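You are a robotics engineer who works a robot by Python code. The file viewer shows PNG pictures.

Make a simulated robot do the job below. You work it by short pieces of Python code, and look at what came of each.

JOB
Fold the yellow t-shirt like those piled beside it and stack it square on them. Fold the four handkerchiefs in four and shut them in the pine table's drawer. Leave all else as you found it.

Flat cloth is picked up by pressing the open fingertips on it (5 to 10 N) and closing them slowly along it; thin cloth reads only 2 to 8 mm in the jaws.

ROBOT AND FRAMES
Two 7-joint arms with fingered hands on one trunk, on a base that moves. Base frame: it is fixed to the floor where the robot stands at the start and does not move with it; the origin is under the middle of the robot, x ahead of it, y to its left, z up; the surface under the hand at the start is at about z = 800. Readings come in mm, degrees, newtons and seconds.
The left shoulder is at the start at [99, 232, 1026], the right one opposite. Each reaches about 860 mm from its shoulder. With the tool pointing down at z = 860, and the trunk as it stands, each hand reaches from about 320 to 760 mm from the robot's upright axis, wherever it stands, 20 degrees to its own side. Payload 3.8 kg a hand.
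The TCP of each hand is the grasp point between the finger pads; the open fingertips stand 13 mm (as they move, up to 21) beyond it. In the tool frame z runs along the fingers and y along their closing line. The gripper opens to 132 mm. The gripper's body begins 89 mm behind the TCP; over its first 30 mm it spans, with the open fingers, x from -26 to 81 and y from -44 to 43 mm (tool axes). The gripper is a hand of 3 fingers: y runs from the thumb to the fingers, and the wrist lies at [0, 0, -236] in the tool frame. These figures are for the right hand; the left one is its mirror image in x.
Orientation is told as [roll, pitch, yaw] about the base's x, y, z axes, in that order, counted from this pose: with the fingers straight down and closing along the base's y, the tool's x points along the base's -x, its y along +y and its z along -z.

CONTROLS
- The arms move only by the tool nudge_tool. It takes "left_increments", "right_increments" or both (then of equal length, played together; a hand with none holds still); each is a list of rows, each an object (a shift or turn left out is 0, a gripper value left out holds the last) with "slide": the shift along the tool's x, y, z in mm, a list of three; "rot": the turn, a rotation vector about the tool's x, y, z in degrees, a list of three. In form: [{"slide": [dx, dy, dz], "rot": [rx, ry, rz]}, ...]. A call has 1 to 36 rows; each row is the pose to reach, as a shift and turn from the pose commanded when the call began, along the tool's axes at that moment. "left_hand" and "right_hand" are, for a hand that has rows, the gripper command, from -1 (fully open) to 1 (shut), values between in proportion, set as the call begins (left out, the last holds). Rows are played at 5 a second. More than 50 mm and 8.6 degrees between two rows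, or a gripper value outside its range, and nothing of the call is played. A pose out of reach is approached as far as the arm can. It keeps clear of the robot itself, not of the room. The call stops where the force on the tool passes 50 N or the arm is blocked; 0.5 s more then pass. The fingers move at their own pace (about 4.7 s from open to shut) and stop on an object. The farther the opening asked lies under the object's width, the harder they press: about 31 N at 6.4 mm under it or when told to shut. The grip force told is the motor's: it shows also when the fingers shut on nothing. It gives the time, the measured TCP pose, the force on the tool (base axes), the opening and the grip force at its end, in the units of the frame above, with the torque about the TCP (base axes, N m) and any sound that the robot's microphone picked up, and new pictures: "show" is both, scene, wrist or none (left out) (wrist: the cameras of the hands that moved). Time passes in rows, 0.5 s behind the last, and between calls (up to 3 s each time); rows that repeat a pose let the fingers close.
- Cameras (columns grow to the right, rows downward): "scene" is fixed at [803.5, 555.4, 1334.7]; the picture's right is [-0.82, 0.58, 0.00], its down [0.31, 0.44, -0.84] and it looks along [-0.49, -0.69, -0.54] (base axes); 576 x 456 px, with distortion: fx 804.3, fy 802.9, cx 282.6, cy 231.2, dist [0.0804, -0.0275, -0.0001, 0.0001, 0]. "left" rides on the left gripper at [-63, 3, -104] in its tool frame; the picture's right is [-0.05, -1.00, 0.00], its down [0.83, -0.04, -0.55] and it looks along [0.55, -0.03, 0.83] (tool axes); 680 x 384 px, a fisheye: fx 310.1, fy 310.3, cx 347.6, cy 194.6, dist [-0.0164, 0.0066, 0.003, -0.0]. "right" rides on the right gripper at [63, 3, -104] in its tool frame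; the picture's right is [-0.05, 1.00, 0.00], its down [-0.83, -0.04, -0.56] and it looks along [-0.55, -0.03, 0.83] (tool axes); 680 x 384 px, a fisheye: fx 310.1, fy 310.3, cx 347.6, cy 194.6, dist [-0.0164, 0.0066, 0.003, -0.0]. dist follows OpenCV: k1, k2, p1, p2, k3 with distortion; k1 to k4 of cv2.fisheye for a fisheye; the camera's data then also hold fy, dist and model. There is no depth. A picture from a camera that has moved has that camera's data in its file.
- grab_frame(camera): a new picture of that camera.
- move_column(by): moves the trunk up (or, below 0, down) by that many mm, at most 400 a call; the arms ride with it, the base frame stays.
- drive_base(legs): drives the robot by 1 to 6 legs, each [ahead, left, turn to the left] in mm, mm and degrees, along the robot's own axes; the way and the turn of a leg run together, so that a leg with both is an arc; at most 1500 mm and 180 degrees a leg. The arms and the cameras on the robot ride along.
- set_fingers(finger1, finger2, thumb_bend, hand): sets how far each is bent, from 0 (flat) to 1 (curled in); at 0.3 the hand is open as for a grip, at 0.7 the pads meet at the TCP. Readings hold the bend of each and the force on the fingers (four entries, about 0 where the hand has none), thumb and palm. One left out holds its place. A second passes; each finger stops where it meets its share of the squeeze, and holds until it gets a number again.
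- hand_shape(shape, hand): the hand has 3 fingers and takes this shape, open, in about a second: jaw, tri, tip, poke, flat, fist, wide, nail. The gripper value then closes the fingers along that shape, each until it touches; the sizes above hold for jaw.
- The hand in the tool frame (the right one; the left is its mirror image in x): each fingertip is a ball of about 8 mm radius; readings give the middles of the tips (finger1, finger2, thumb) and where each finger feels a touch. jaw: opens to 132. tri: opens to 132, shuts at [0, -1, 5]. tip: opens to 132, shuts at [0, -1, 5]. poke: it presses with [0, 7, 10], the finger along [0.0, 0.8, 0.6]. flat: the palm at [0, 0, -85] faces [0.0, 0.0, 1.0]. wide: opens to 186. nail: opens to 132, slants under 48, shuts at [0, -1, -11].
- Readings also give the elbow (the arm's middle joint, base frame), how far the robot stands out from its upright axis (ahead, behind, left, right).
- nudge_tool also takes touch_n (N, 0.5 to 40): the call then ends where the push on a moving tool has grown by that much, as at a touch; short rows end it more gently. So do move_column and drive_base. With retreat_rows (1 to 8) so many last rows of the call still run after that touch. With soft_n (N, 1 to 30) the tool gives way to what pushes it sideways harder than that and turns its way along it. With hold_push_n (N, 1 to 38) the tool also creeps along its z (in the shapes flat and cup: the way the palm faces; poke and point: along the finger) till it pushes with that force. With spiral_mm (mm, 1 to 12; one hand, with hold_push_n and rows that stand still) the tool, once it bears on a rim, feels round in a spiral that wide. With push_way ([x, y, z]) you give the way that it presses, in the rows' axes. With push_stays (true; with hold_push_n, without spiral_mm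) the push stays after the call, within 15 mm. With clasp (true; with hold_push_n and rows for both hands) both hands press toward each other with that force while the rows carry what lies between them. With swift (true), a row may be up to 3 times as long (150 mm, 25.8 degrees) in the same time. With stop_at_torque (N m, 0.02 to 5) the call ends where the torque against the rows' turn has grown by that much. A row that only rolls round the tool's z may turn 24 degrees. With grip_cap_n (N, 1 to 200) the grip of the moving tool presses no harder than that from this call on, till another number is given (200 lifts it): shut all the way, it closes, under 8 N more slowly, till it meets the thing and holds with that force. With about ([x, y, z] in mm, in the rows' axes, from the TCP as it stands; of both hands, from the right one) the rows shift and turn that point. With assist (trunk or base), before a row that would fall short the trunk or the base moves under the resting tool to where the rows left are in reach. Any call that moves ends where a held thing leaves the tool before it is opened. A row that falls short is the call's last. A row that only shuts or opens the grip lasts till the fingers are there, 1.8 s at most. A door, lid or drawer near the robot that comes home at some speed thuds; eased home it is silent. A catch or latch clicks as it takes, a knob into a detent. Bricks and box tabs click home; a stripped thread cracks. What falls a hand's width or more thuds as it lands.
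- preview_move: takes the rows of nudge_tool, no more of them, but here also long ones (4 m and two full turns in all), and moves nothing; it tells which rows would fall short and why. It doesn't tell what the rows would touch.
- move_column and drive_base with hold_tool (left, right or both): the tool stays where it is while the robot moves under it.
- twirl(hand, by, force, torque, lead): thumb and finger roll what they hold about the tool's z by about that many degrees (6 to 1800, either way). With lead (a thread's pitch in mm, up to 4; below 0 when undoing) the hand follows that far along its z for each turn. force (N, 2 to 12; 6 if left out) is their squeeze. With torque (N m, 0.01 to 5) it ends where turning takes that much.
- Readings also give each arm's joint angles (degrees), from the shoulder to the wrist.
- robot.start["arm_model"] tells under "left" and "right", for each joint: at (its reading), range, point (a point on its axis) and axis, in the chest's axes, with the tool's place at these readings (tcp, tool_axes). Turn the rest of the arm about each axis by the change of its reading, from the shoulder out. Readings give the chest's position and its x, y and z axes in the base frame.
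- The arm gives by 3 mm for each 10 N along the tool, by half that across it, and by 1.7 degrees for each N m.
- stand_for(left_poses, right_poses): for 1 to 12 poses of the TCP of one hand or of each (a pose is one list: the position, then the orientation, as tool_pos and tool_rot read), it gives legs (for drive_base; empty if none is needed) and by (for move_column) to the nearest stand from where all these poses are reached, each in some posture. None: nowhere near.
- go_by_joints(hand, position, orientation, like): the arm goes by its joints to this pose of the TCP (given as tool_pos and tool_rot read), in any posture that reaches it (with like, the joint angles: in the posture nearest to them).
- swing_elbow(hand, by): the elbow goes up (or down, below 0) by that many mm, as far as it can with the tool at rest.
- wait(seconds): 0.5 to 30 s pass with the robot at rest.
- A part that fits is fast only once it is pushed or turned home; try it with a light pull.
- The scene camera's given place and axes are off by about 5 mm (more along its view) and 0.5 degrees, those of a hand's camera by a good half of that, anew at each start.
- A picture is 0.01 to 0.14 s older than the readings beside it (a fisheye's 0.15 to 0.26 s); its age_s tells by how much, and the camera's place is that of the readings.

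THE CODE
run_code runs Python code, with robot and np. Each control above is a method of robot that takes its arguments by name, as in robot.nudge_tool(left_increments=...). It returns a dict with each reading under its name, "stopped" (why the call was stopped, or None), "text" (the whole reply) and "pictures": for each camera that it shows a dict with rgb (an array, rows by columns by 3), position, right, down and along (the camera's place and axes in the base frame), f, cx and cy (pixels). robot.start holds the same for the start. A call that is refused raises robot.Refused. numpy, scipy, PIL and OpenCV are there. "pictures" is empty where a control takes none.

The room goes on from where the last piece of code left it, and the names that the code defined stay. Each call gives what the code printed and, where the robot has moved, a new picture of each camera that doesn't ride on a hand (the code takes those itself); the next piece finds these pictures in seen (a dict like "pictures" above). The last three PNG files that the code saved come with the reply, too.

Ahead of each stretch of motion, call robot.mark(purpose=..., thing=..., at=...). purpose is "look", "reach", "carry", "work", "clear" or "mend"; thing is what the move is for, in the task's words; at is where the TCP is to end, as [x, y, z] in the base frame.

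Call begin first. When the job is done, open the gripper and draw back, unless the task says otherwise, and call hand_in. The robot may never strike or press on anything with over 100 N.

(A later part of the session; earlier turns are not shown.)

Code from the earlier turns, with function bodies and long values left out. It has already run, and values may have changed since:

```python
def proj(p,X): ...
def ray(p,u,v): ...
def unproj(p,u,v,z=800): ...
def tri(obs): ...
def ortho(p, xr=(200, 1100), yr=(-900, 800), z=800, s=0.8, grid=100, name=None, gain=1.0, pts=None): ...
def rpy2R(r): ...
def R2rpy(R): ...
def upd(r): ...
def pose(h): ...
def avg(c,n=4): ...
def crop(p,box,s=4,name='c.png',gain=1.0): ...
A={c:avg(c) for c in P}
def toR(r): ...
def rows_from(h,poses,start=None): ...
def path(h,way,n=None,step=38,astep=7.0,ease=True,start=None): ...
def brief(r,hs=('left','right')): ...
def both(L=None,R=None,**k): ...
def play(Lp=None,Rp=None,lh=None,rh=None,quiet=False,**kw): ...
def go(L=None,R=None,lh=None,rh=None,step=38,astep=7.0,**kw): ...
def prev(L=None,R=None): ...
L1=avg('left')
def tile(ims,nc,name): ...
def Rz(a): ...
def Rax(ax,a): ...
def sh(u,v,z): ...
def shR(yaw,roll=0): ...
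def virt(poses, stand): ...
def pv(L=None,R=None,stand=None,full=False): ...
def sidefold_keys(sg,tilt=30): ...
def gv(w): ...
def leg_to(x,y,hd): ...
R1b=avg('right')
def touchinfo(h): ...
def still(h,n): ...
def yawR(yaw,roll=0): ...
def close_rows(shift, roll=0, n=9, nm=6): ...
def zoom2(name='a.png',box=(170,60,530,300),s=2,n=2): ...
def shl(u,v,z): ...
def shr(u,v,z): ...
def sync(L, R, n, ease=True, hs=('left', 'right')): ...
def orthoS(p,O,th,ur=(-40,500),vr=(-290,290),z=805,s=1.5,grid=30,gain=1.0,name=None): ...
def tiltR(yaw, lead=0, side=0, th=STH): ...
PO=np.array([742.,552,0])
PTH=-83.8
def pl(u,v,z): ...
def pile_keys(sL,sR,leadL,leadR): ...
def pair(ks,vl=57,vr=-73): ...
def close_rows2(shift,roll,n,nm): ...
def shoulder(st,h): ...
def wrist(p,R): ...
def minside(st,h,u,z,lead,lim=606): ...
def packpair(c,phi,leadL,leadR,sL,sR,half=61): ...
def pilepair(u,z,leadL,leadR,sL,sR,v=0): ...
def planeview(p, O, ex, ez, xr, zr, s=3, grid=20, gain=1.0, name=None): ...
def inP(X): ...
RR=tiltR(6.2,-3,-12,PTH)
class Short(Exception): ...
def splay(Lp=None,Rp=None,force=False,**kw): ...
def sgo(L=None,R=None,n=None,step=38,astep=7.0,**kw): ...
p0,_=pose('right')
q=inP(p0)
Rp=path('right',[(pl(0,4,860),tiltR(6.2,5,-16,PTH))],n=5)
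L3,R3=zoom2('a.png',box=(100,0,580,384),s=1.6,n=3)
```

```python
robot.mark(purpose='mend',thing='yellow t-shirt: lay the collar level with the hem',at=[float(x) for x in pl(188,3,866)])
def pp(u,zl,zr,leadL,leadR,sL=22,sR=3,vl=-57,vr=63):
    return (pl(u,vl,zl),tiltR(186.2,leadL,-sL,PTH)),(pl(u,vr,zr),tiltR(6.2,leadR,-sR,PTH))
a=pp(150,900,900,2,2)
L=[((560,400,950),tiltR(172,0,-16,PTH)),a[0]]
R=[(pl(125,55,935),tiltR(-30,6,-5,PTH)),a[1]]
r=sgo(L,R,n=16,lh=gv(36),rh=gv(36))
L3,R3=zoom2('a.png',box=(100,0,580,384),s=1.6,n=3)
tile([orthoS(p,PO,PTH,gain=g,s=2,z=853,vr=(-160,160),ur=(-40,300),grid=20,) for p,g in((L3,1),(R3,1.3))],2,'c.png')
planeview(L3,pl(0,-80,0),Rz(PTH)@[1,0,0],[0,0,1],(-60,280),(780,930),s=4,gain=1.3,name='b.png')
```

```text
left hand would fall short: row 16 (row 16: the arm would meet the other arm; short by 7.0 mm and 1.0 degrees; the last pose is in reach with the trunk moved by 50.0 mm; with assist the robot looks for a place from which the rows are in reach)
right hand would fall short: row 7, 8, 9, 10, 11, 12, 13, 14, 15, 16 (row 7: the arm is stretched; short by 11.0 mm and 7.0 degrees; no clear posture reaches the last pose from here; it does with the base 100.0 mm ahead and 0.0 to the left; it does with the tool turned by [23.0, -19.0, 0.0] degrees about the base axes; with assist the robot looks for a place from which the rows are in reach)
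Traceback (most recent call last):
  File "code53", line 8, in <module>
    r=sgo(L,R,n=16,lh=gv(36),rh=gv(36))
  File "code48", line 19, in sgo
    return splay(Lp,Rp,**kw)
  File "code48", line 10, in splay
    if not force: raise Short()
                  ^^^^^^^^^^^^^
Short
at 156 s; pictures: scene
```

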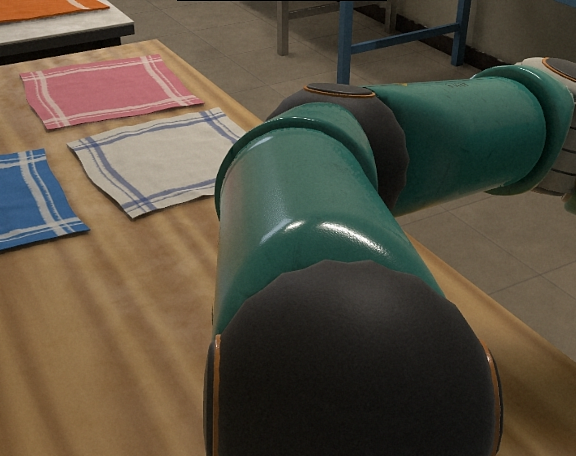

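```python
a=pp(150,895,895,4,5,27,13)
L=[((560,400,950),tiltR(172,0,-18,PTH)),a[0]]
R=[(pl(120,45,930),tiltR(-30,9,-13,PTH)),a[1]]
r=sgo(L,R,n=16,lh=gv(36),rh=gv(36))
L3,R3=zoom2('a.png',box=(100,0,580,384),s=1.6,n=3)
tile([orthoS(p,PO,PTH,gain=g,s=2,z=853,vr=(-160,160),ur=(-40,300),grid=20,) for p,g in((L3,1),(R3,1.3))],2,'c.png')
planeview(L3,pl(0,-80,0),Rz(PTH)@[1,0,0],[0,0,1],(-60,280),(780,930),s=4,gain=1.3,name='b.png')
```

```text
t 160.2 stopped None
  left [700.9, 396.1, 894.6] [-4.3, 26.8, -175.8] F [0.0, 0.3, -0.2] w 36.0 gf 0.1 elb [379.9, 578.0, 1113.0] q [141.3, 16.0, -91.1, 56.8, -91.1, 74.4, 148.4]
  right [821.1, 409.6, 896.1] [5.1, -12.9, 5.4] F [-0.1, 0.3, -0.2] w 36.3 gf 0.1 elb [541.1, 198.9, 1077.0] q [127.3, 43.0, -77.1, 39.2, 91.2, -85.5, -51.7]
at 160 s; pictures: scene, a.png, c.png, b.png
```

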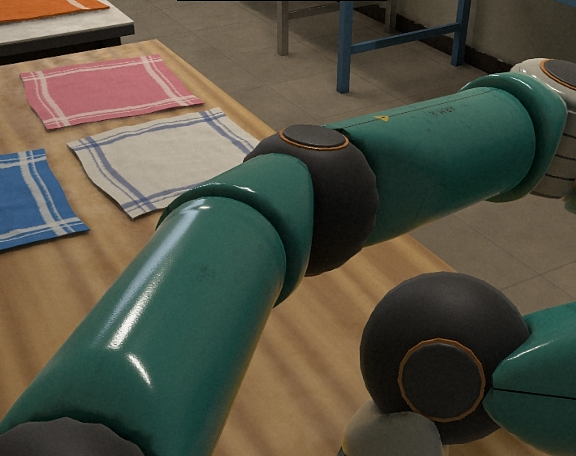

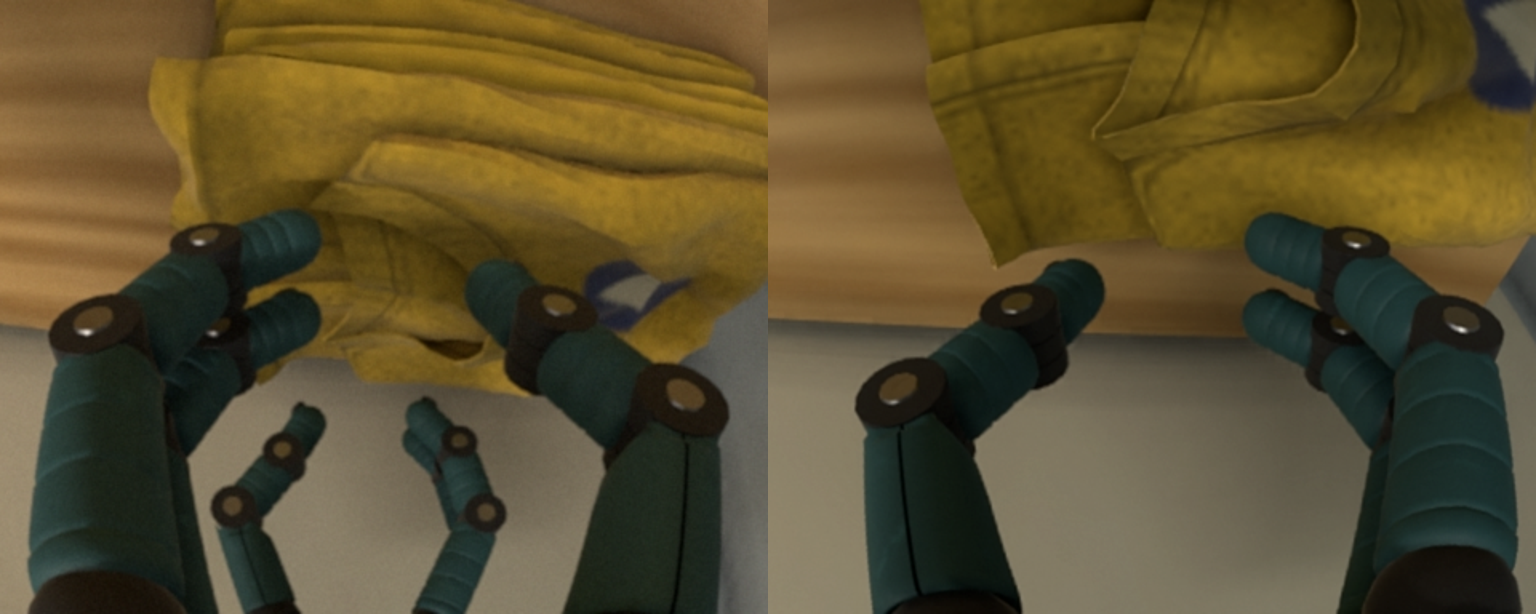

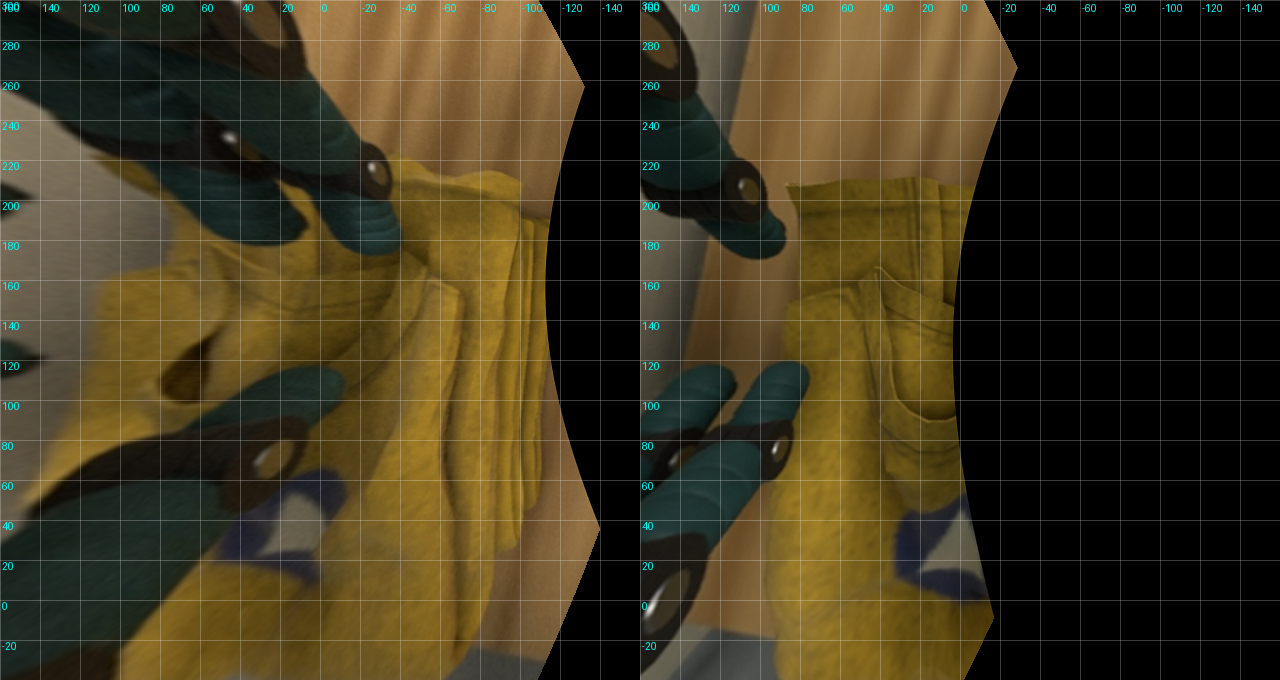

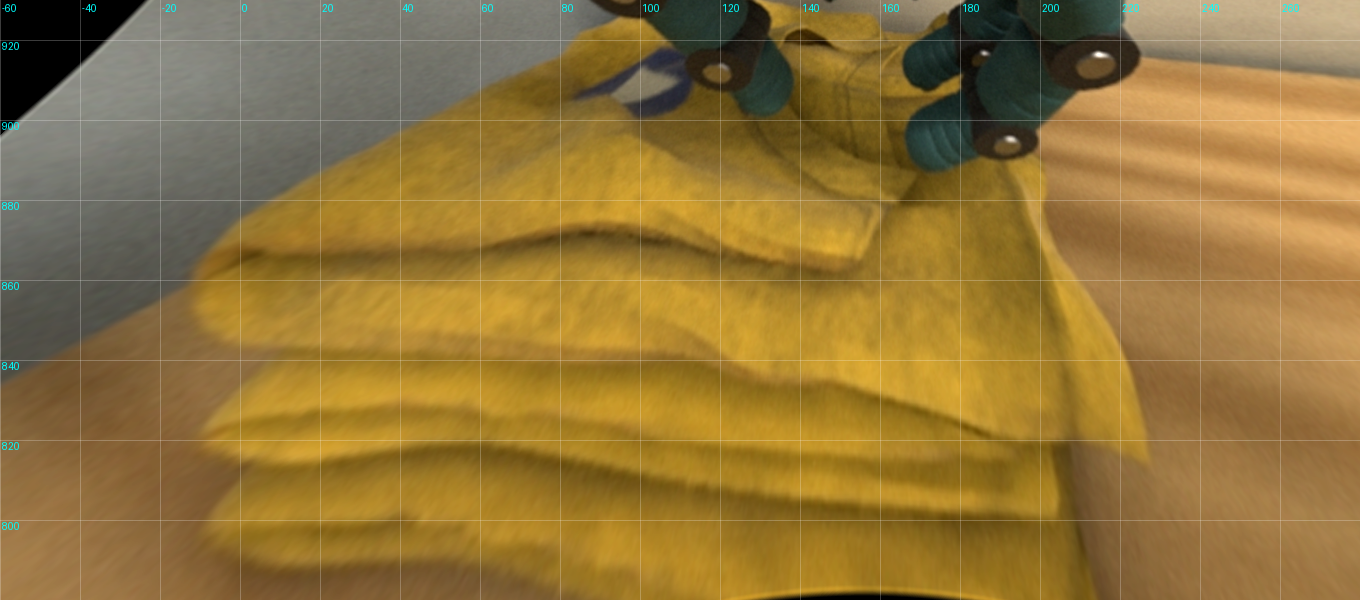

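```python
def pq(ul,ur,zl,zr,leadL,leadR,vl=-58,vr=64): return (pl(ul,vl,zl),tiltR(186.2,leadL,-27,PTH)),(pl(ur,vr,zr),tiltR(6.2,leadR,-13,PTH))
a=pq(146,143,861,861,-4,5)
r=sgo([a[0]],[a[1]],n=4)
b=pq(144,141,861,861,-4,5)
Lp,Rp=sync([b[0]],[b[1]],8,ease=False)
r=splay(Lp,Rp,lh=1,rh=1,grip_cap_n=10)
c=pq(152,150,886,886,2,8)
r=sgo([c[0]],[c[1]],n=4)
L3,R3=zoom2('a.png',box=(100,0,580,384),s=1.6,n=3)
planeview(L3,pl(0,-80,0),Rz(PTH)@[1,0,0],[0,0,1],(-60,280),(780,930),s=4,gain=1.3,name='b.png')
```

```text
t 161.5 stopped None
  left [699.8, 399.7, 861.7] [4.4, 27.1, -172.0] F [0.1, 0.2, 0.6] w 36.0 gf 0.1 elb [383.1, 616.0, 1096.0] q [136.6, 21.6, -90.4, 65.3, -93.4, 66.5, 153.9]
  right [821.5, 417.2, 861.2] [5.5, -13.2, 4.7] F [-0.2, -0.4, 0.5] w 36.3 gf 0.0 elb [544.0, 197.1, 1059.2] q [123.9, 42.8, -76.7, 41.8, 89.8, -82.0, -48.9]
t 163.9 stopped None
  left [700.4, 402.8, 860.8] [4.4, 27.0, -172.0] F [0.3, 0.0, 0.7] w 0.0 gf 3.5 elb [382.9, 618.0, 1094.9] q [136.4, 21.9, -90.4, 65.4, -93.4, 66.4, 153.7]
  right [821.4, 418.2, 860.7] [4.8, -13.3, 4.8] F [0.0, 0.6, 0.9] w 0.0 gf 9.9 elb [543.0, 200.9, 1059.0] q [124.1, 42.1, -77.0, 41.0, 89.4, -82.4, -49.1]
t 165.5 stopped None
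  left [700.6, 394.7, 885.5] [-2.0, 26.7, -174.4] F [0.0, 0.3, -0.2] w 0.0 gf 10.2 elb [382.0, 584.9, 1108.0] q [140.0, 16.9, -90.7, 58.5, -91.7, 72.8, 150.2]
  right [822.3, 409.7, 885.5] [8.3, -12.6, 4.5] F [-0.2, -0.1, -0.3] w 0.0 gf 9.8 elb [544.0, 186.1, 1068.0] q [124.9, 44.9, -74.4, 41.8, 91.3, -83.7, -50.8]
at 167 s; pictures: scene, a.png, b.png
```

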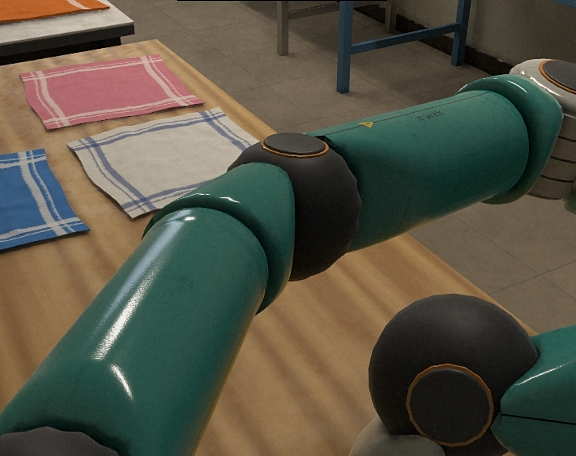

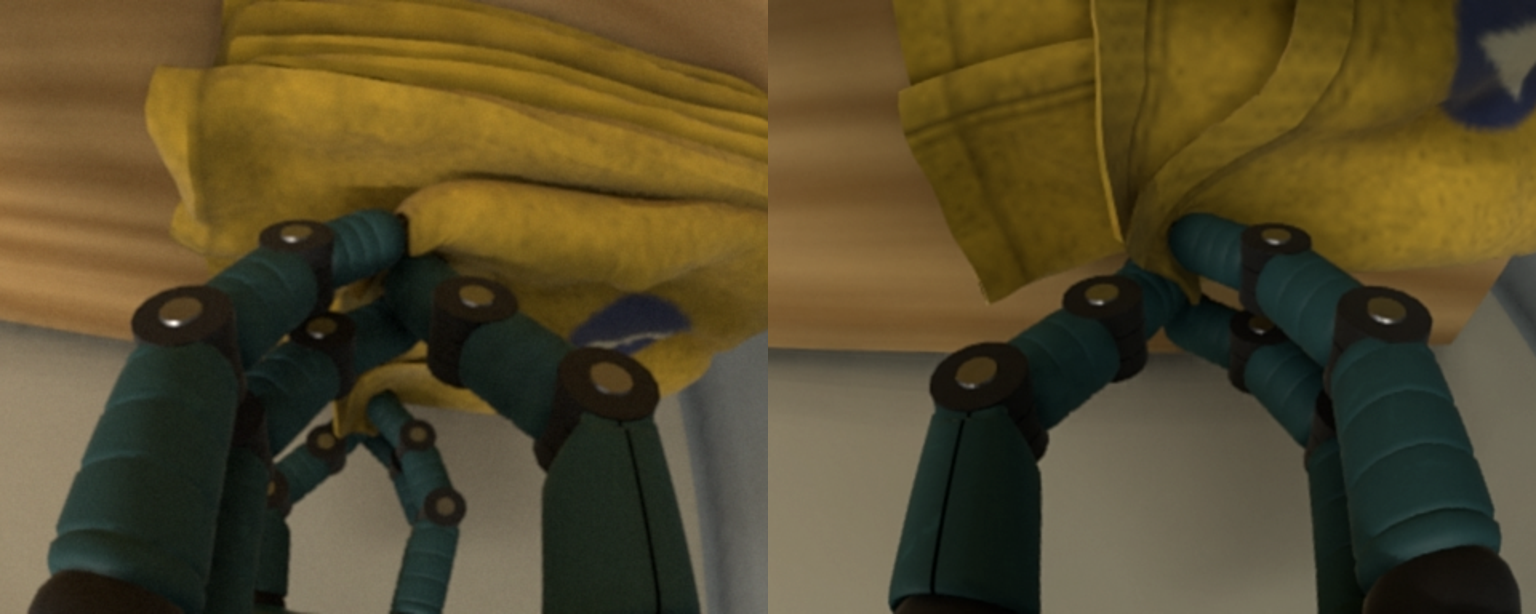

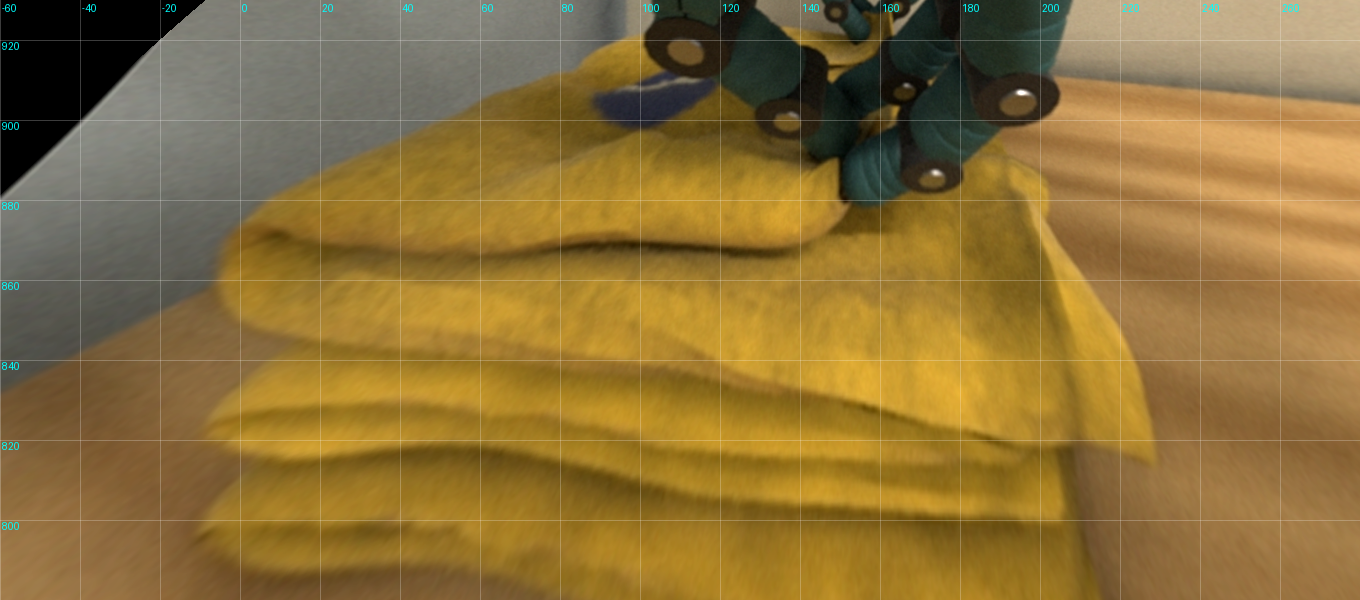

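```python
ks=[pq(165,164,915,915,6,10,-61,63),pq(183,182,900,900,10,14,-64,62),pq(191,190,870,870,12,16,-65,62)]
r=sgo([k[0] for k in ks],[k[1] for k in ks],n=9)
L3,R3=zoom2('a.png',box=(100,0,580,384),s=1.6,n=3)
planeview(L3,pl(0,-84,0),Rz(PTH)@[1,0,0],[0,0,1],(-60,280),(780,930),s=4,gain=1.3,name='b.png')
```

```text
t 170.2 stopped None
  left [698.0, 355.0, 869.6] [-13.2, 26.4, -179.9] F [-0.1, 0.5, -0.3] w 0.0 gf 9.7 elb [377.1, 504.0, 1088.0] q [141.8, 2.2, -93.7, 42.6, -92.8, 78.9, 145.2]
  right [823.6, 370.2, 871.0] [16.1, -12.3, 2.7] F [0.0, 0.8, 0.0] w 0.0 gf 9.5 elb [548.0, 116.0, 1052.9] q [119.4, 56.6, -71.9, 54.4, 96.6, -77.6, -49.9]
at 170 s; pictures: scene, a.png, b.png
```

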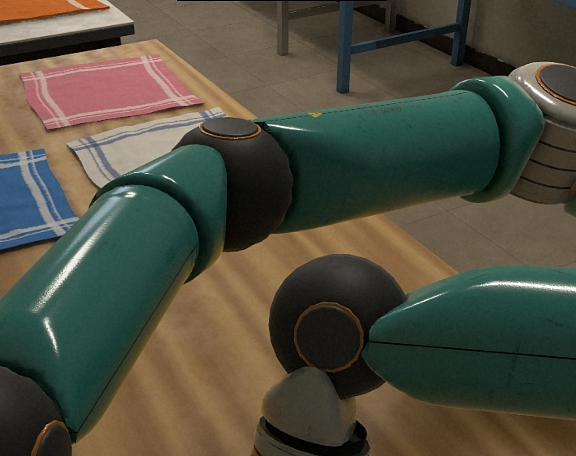

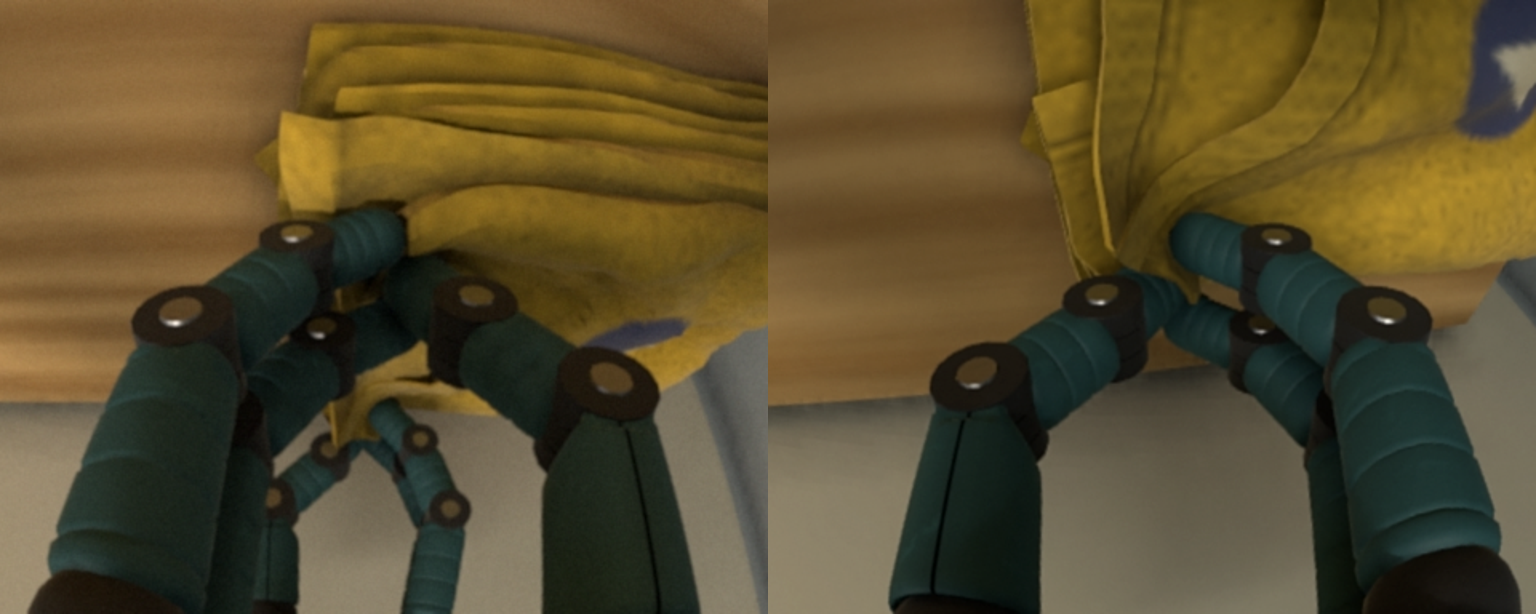

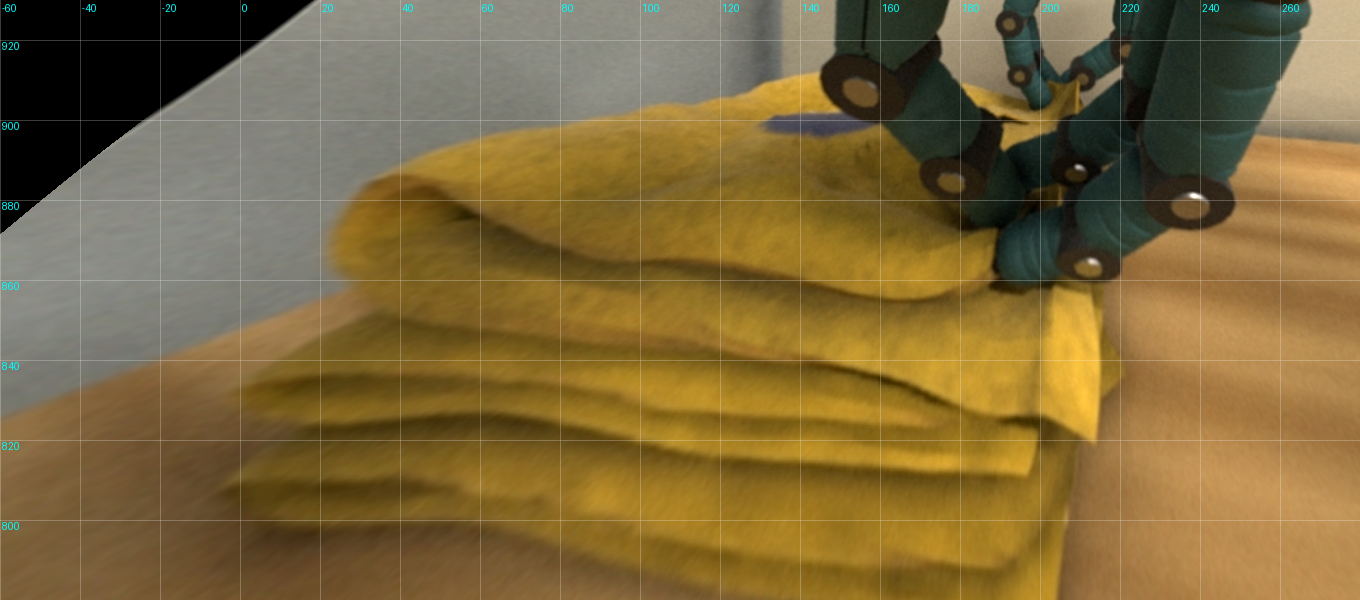

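```python
robot.mark(purpose='clear',thing='yellow t-shirt on the pile',at=[float(x) for x in pl(110,-10,975)])
a=pq(195,194,873,873,9,14,-65,62)
Lp,Rp=sync([a[0]],[a[1]],5,ease=False)
r=splay(Lp,Rp,lh=gv(30),rh=gv(30),quiet=True)
a=pq(222,221,884,884,3,8,-65,62)
L=[a[0],(pl(222,-85,925),tiltR(184,0,-26,PTH)),((560,370,950),tiltR(176,0,-18,PTH))]
R=[a[1],(pl(220,55,925),tiltR(6.2,6,-12,PTH)),(pl(130,-15,990),tiltR(6.2,10,-2,PTH))]
r=sgo(L,R,n=12)
L3,R3=zoom2('a.png',box=(100,0,580,384),s=1.6,n=3)
tile([orthoS(p,PO,PTH,gain=g,s=2,z=853,vr=(-160,160),ur=(-40,300),grid=20,) for p,g in((L3,1),(R3,1.3))],2,'c.png')
planeview(L3,pl(0,-84,0),Rz(PTH)@[1,0,0],[0,0,1],(-60,280),(780,930),s=4,gain=1.3,name='b.png')
print(inP(L3['position']),inP(R3['position']))
```

```text
t 174.8 stopped None
  left [559.8, 370.1, 949.6] [-3.5, 17.6, 175.4] F [-0.1, -0.1, -0.4] w 30.7 gf 0.0 elb [353.1, 629.0, 1171.0] q [148.6, 28.1, -83.8, 85.4, -80.0, 83.6, 155.6]
  right [740.1, 421.1, 990.4] [9.8, -2.5, 5.9] F [0.2, -0.1, -0.2] w 31.0 gf 0.1 elb [532.1, 185.1, 1122.0] q [134.8, 46.7, -72.2, 45.3, 100.7, -100.7, -44.8]
[ 153. -291. 1028.] [ 145.  -84. 1092.]
at 175 s; pictures: scene, a.png, c.png, b.png
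```

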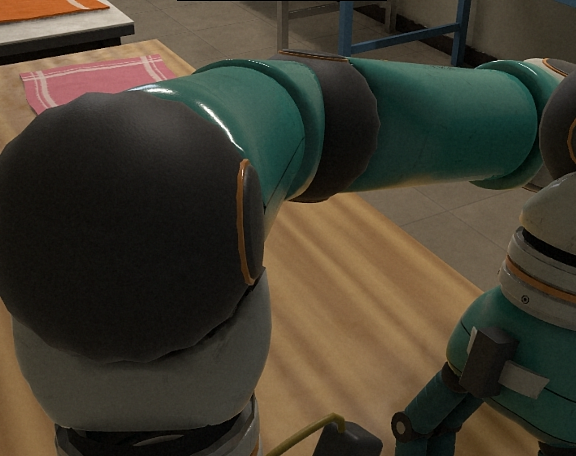

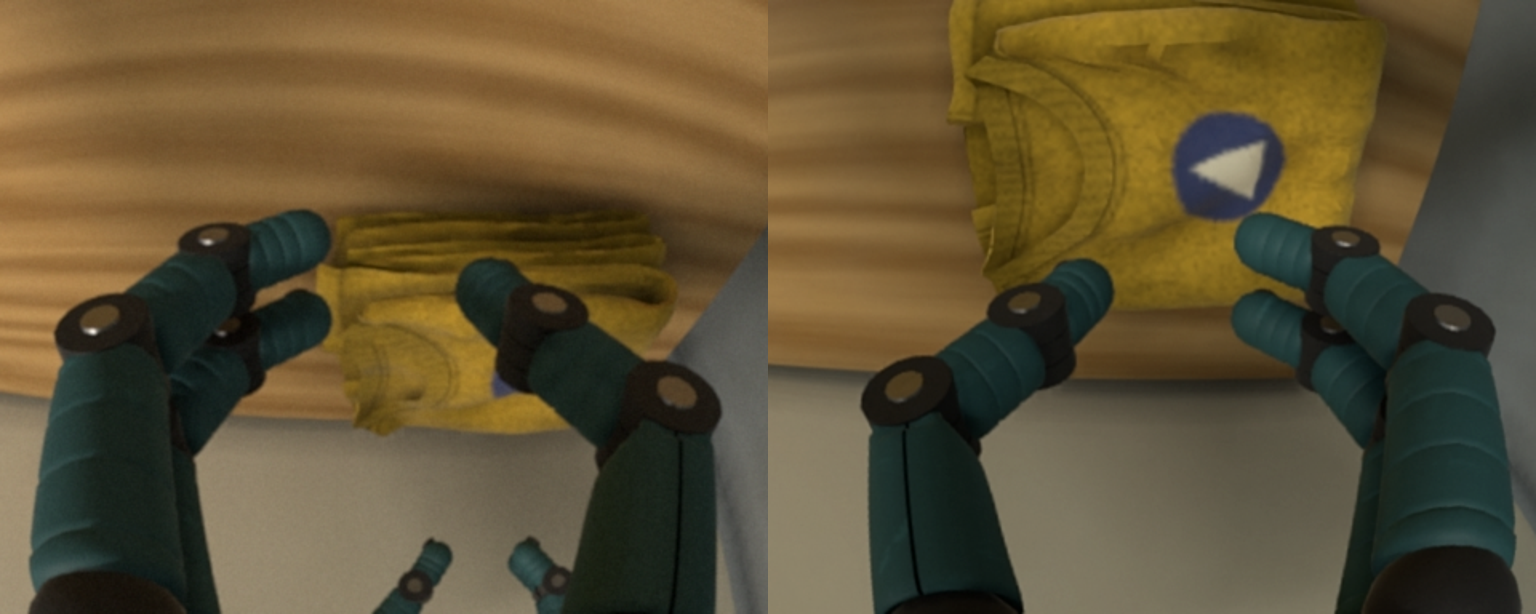

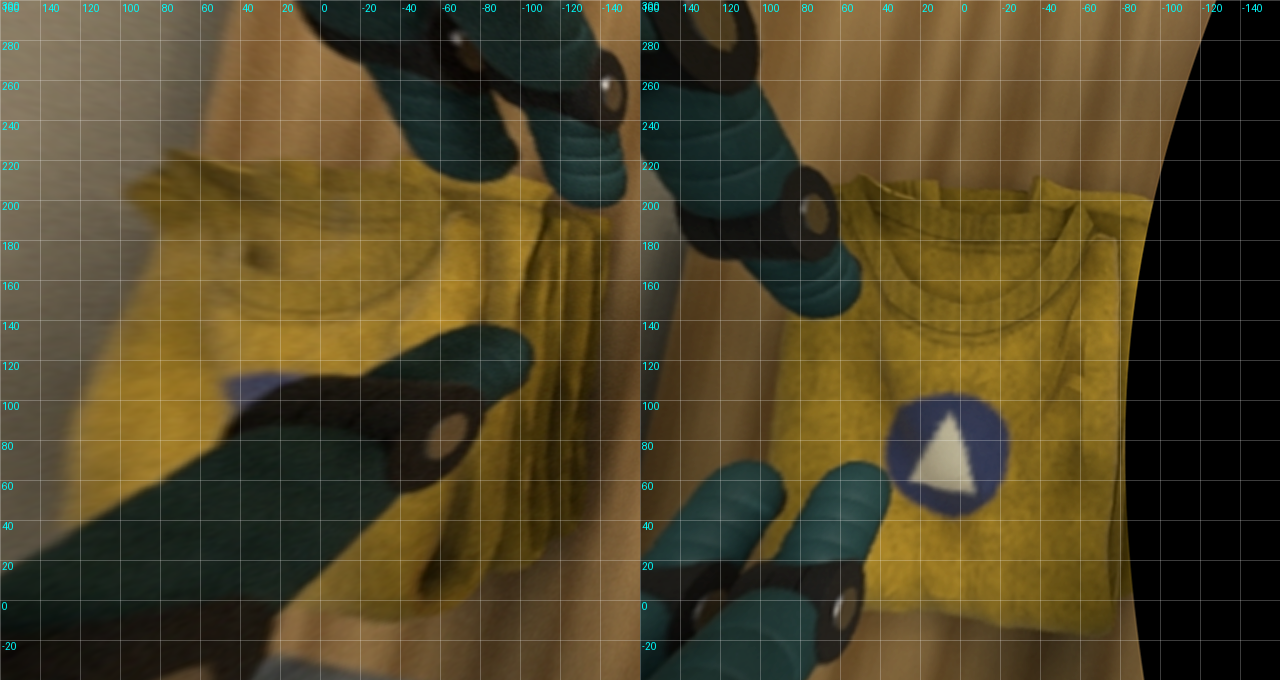

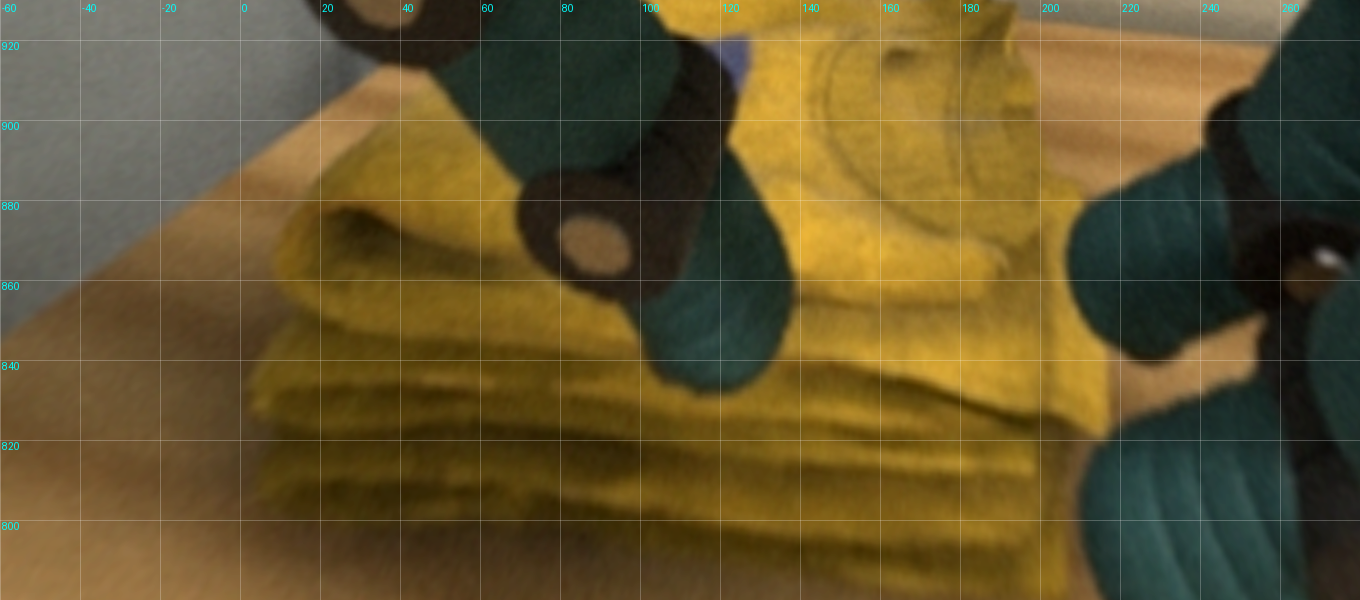

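```python
robot.mark(purpose='work',thing='yellow t-shirt: press the fold flat',at=[float(x) for x in pl(22,4,858)])
RR=tiltR(PTH,22,-2,PTH)
r=sgo(R=[(pl(50,0,930),tiltR(-60,22,-5,PTH)),(pl(28,4,885),RR),(pl(22,4,861),RR)],rh=gv(108))
r=upd(robot.nudge_tool(right_increments=still('right',7),hold_push_n=4)); brief(r,['right']); touchinfo('right')
L3,R3=zoom2('a.png',box=(100,0,580,384),s=1.6,n=2)
```

```text
t 178.3 stopped None
  right [747.8, 530.3, 862.1] [1.8, 22.2, -84.1] F [0.0, -0.6, 1.7] w 107.6 gf 0.1 elb [537.0, 233.9, 1045.1] q [122.7, 35.6, -70.3, 38.7, 102.9, -80.2, 43.9]
t 180.0 stopped None
  right [747.9, 532.5, 857.1] [1.7, 22.2, -84.1] F [0.1, -0.6, 1.4] w 108.2 gf 0.0 elb [536.1, 236.8, 1043.0] q [122.4, 35.0, -70.3, 38.1, 102.7, -79.9, 43.6]
   right ff [0.0, 0.0, 0.1, 0.0, 0.0, 0.0] tips [[11.4, 61.6, 5.1], [-12.1, 61.5, 5.3], [0.4, -64.1, 4.0]] M [0.0, 0.03, 0.02]
at 181 s; pictures: scene, a.png
```

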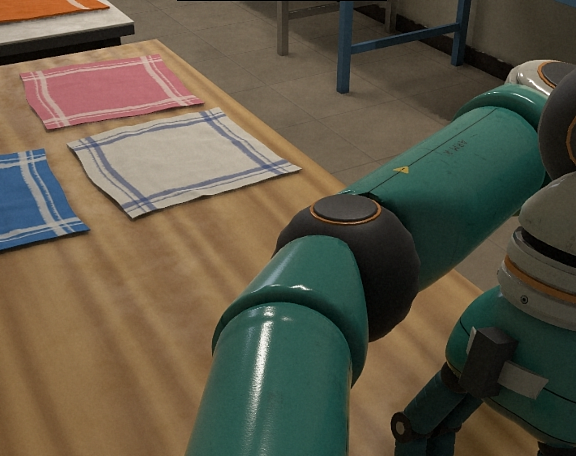

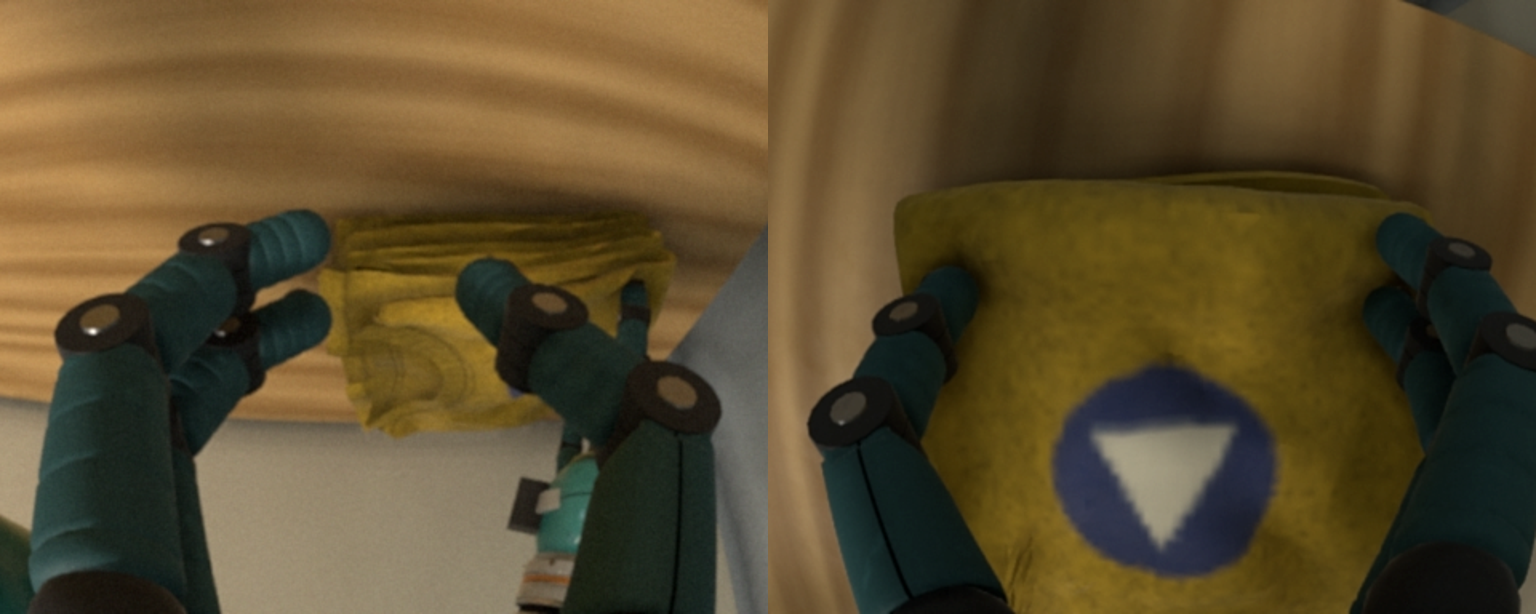

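```python
robot.mark(purpose='clear',thing='yellow t-shirt on the pile',at=[float(x) for x in pl(75,-5,985)])
r=sgo(R=[(pl(26,4,895),RR),(pl(75,-5,985),tiltR(PTH,14,-10,PTH))])
L3,R3=zoom2('a.png',box=(100,0,580,384),s=1.6,n=4)
tile([orthoS(L1,PO,PTH,gain=1,s=2,z=836,vr=(-160,160),ur=(-40,300),grid=20,),orthoS(R3,PO,PTH,gain=1.3,s=2,z=855,vr=(-160,160),ur=(-40,300),grid=20,)],2,'c.png')
planeview(L3,pl(0,-84,0),Rz(PTH)@[1,0,0],[0,0,1],(-60,280),(780,930),s=4,gain=1.3,name='b.png')
Rfinal=R3
```

```text
t 182.8 stopped None
  right [745.1, 476.2, 983.9] [9.9, 13.8, -83.7] F [0.0, 0.0, -0.2] w 108.5 gf 0.0 elb [531.0, 196.0, 1118.9] q [134.1, 44.6, -73.0, 50.2, 98.4, -90.2, 51.8]
at 183 s; pictures: scene, a.png, c.png, b.png
```

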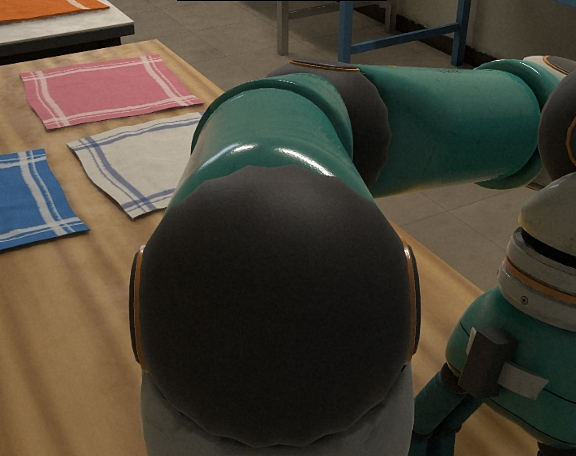

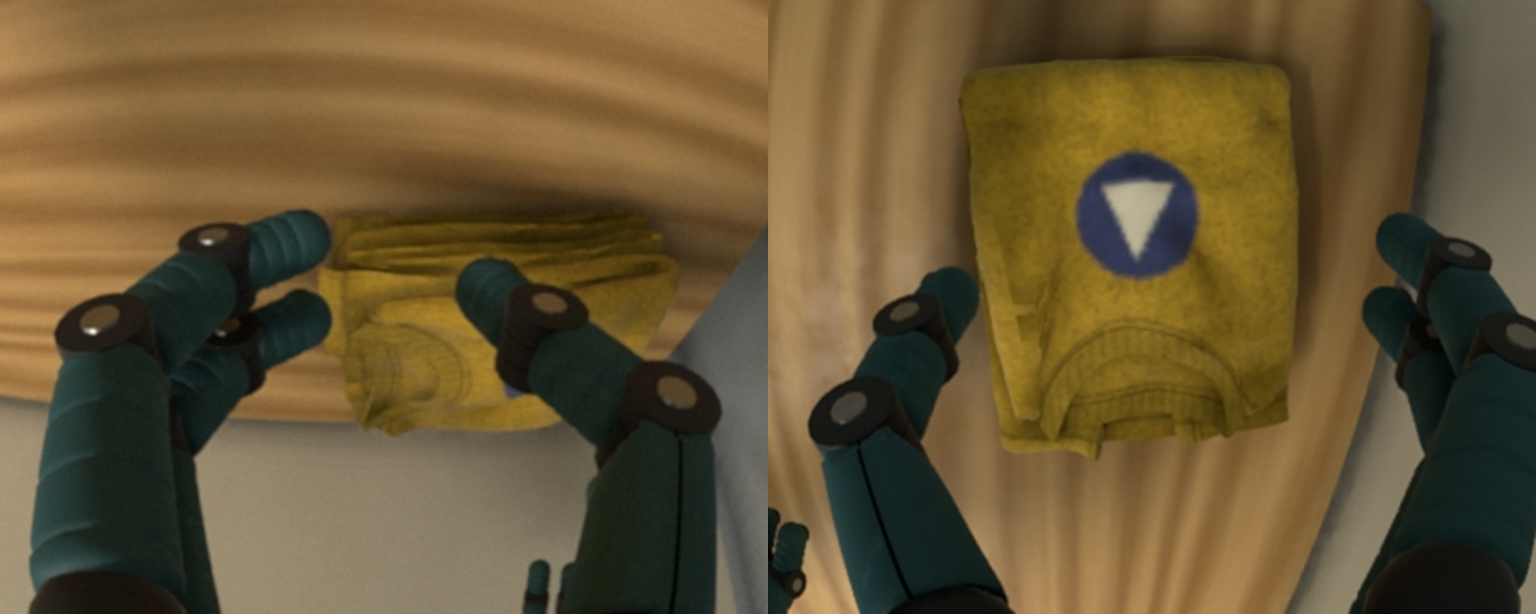

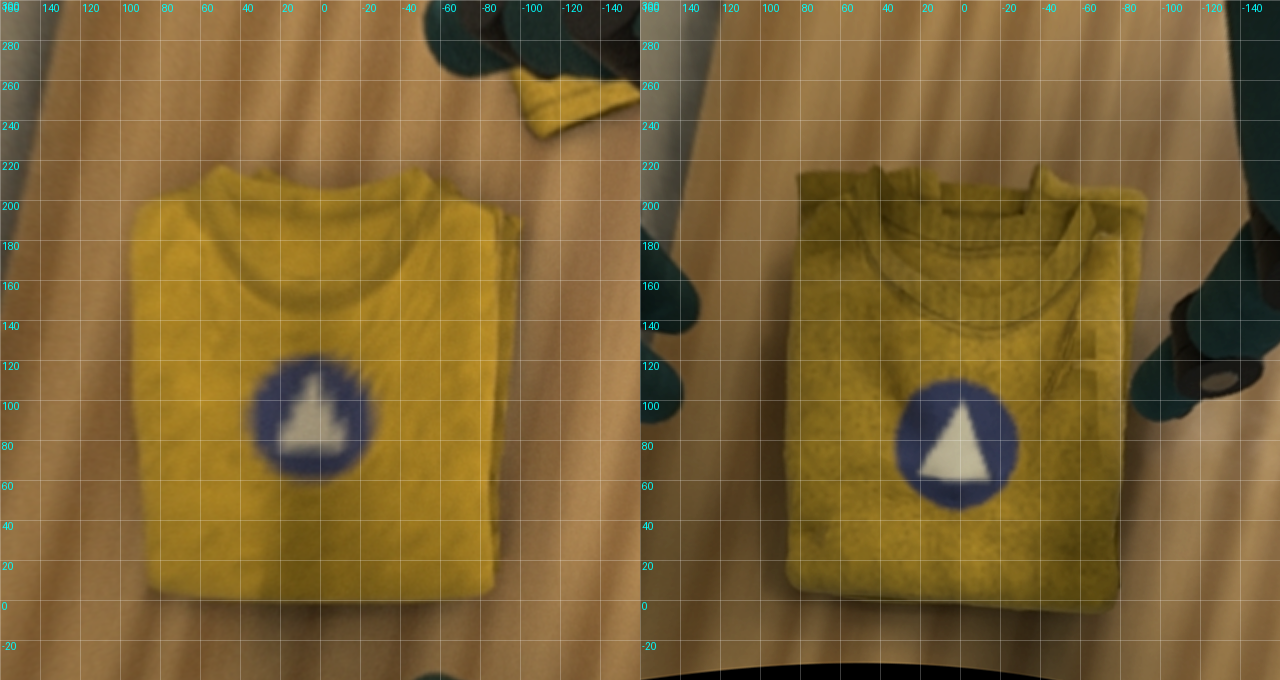

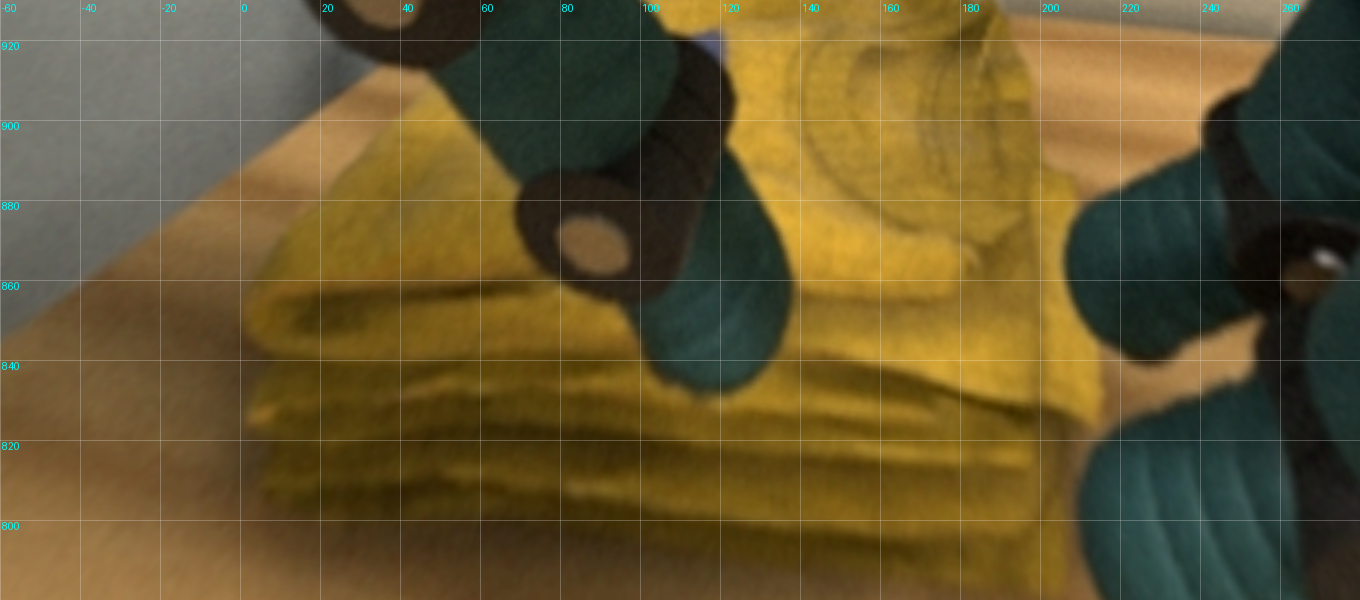

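```python
S3=avg('scene')
for nm,uv in [('blue leg',(343,92)),('grey leg',(283,55)),('blue leg 2',(456,66))]:
    print(nm,unproj(S3,*uv,z=0).round())
for nm,uv in [('white table corner',(134,20)),('edge',(0,50))]:
    print(nm,[unproj(S3,*uv,z=z).round() for z in (760,800,850)])
# older left-camera views looking back
for uv in [(1190/2,618/2),(1247/2,608/2)]: print('A left',unproj(A['left'],*uv,z=0).round())
crop(R1b,(0,0,680,384),2,'a.png',1.3)
```

```text
blue leg [-1211. -1855.     0.]
grey leg [-1254. -2347.     0.]
blue leg 2 [-1798. -1788.     0.]
white table corner [array([   63., -1053.,   760.]), array([ 114., -941.,  800.]), array([ 179., -801.,  850.])]
edge [array([  364., -1034.,   760.]), array([ 395., -923.,  800.]), array([ 433., -785.,  850.])]
A left [-1188. -1895.     0.]
A left [-1221. -2376.     0.]
at 183 s; pictures: a.png
```

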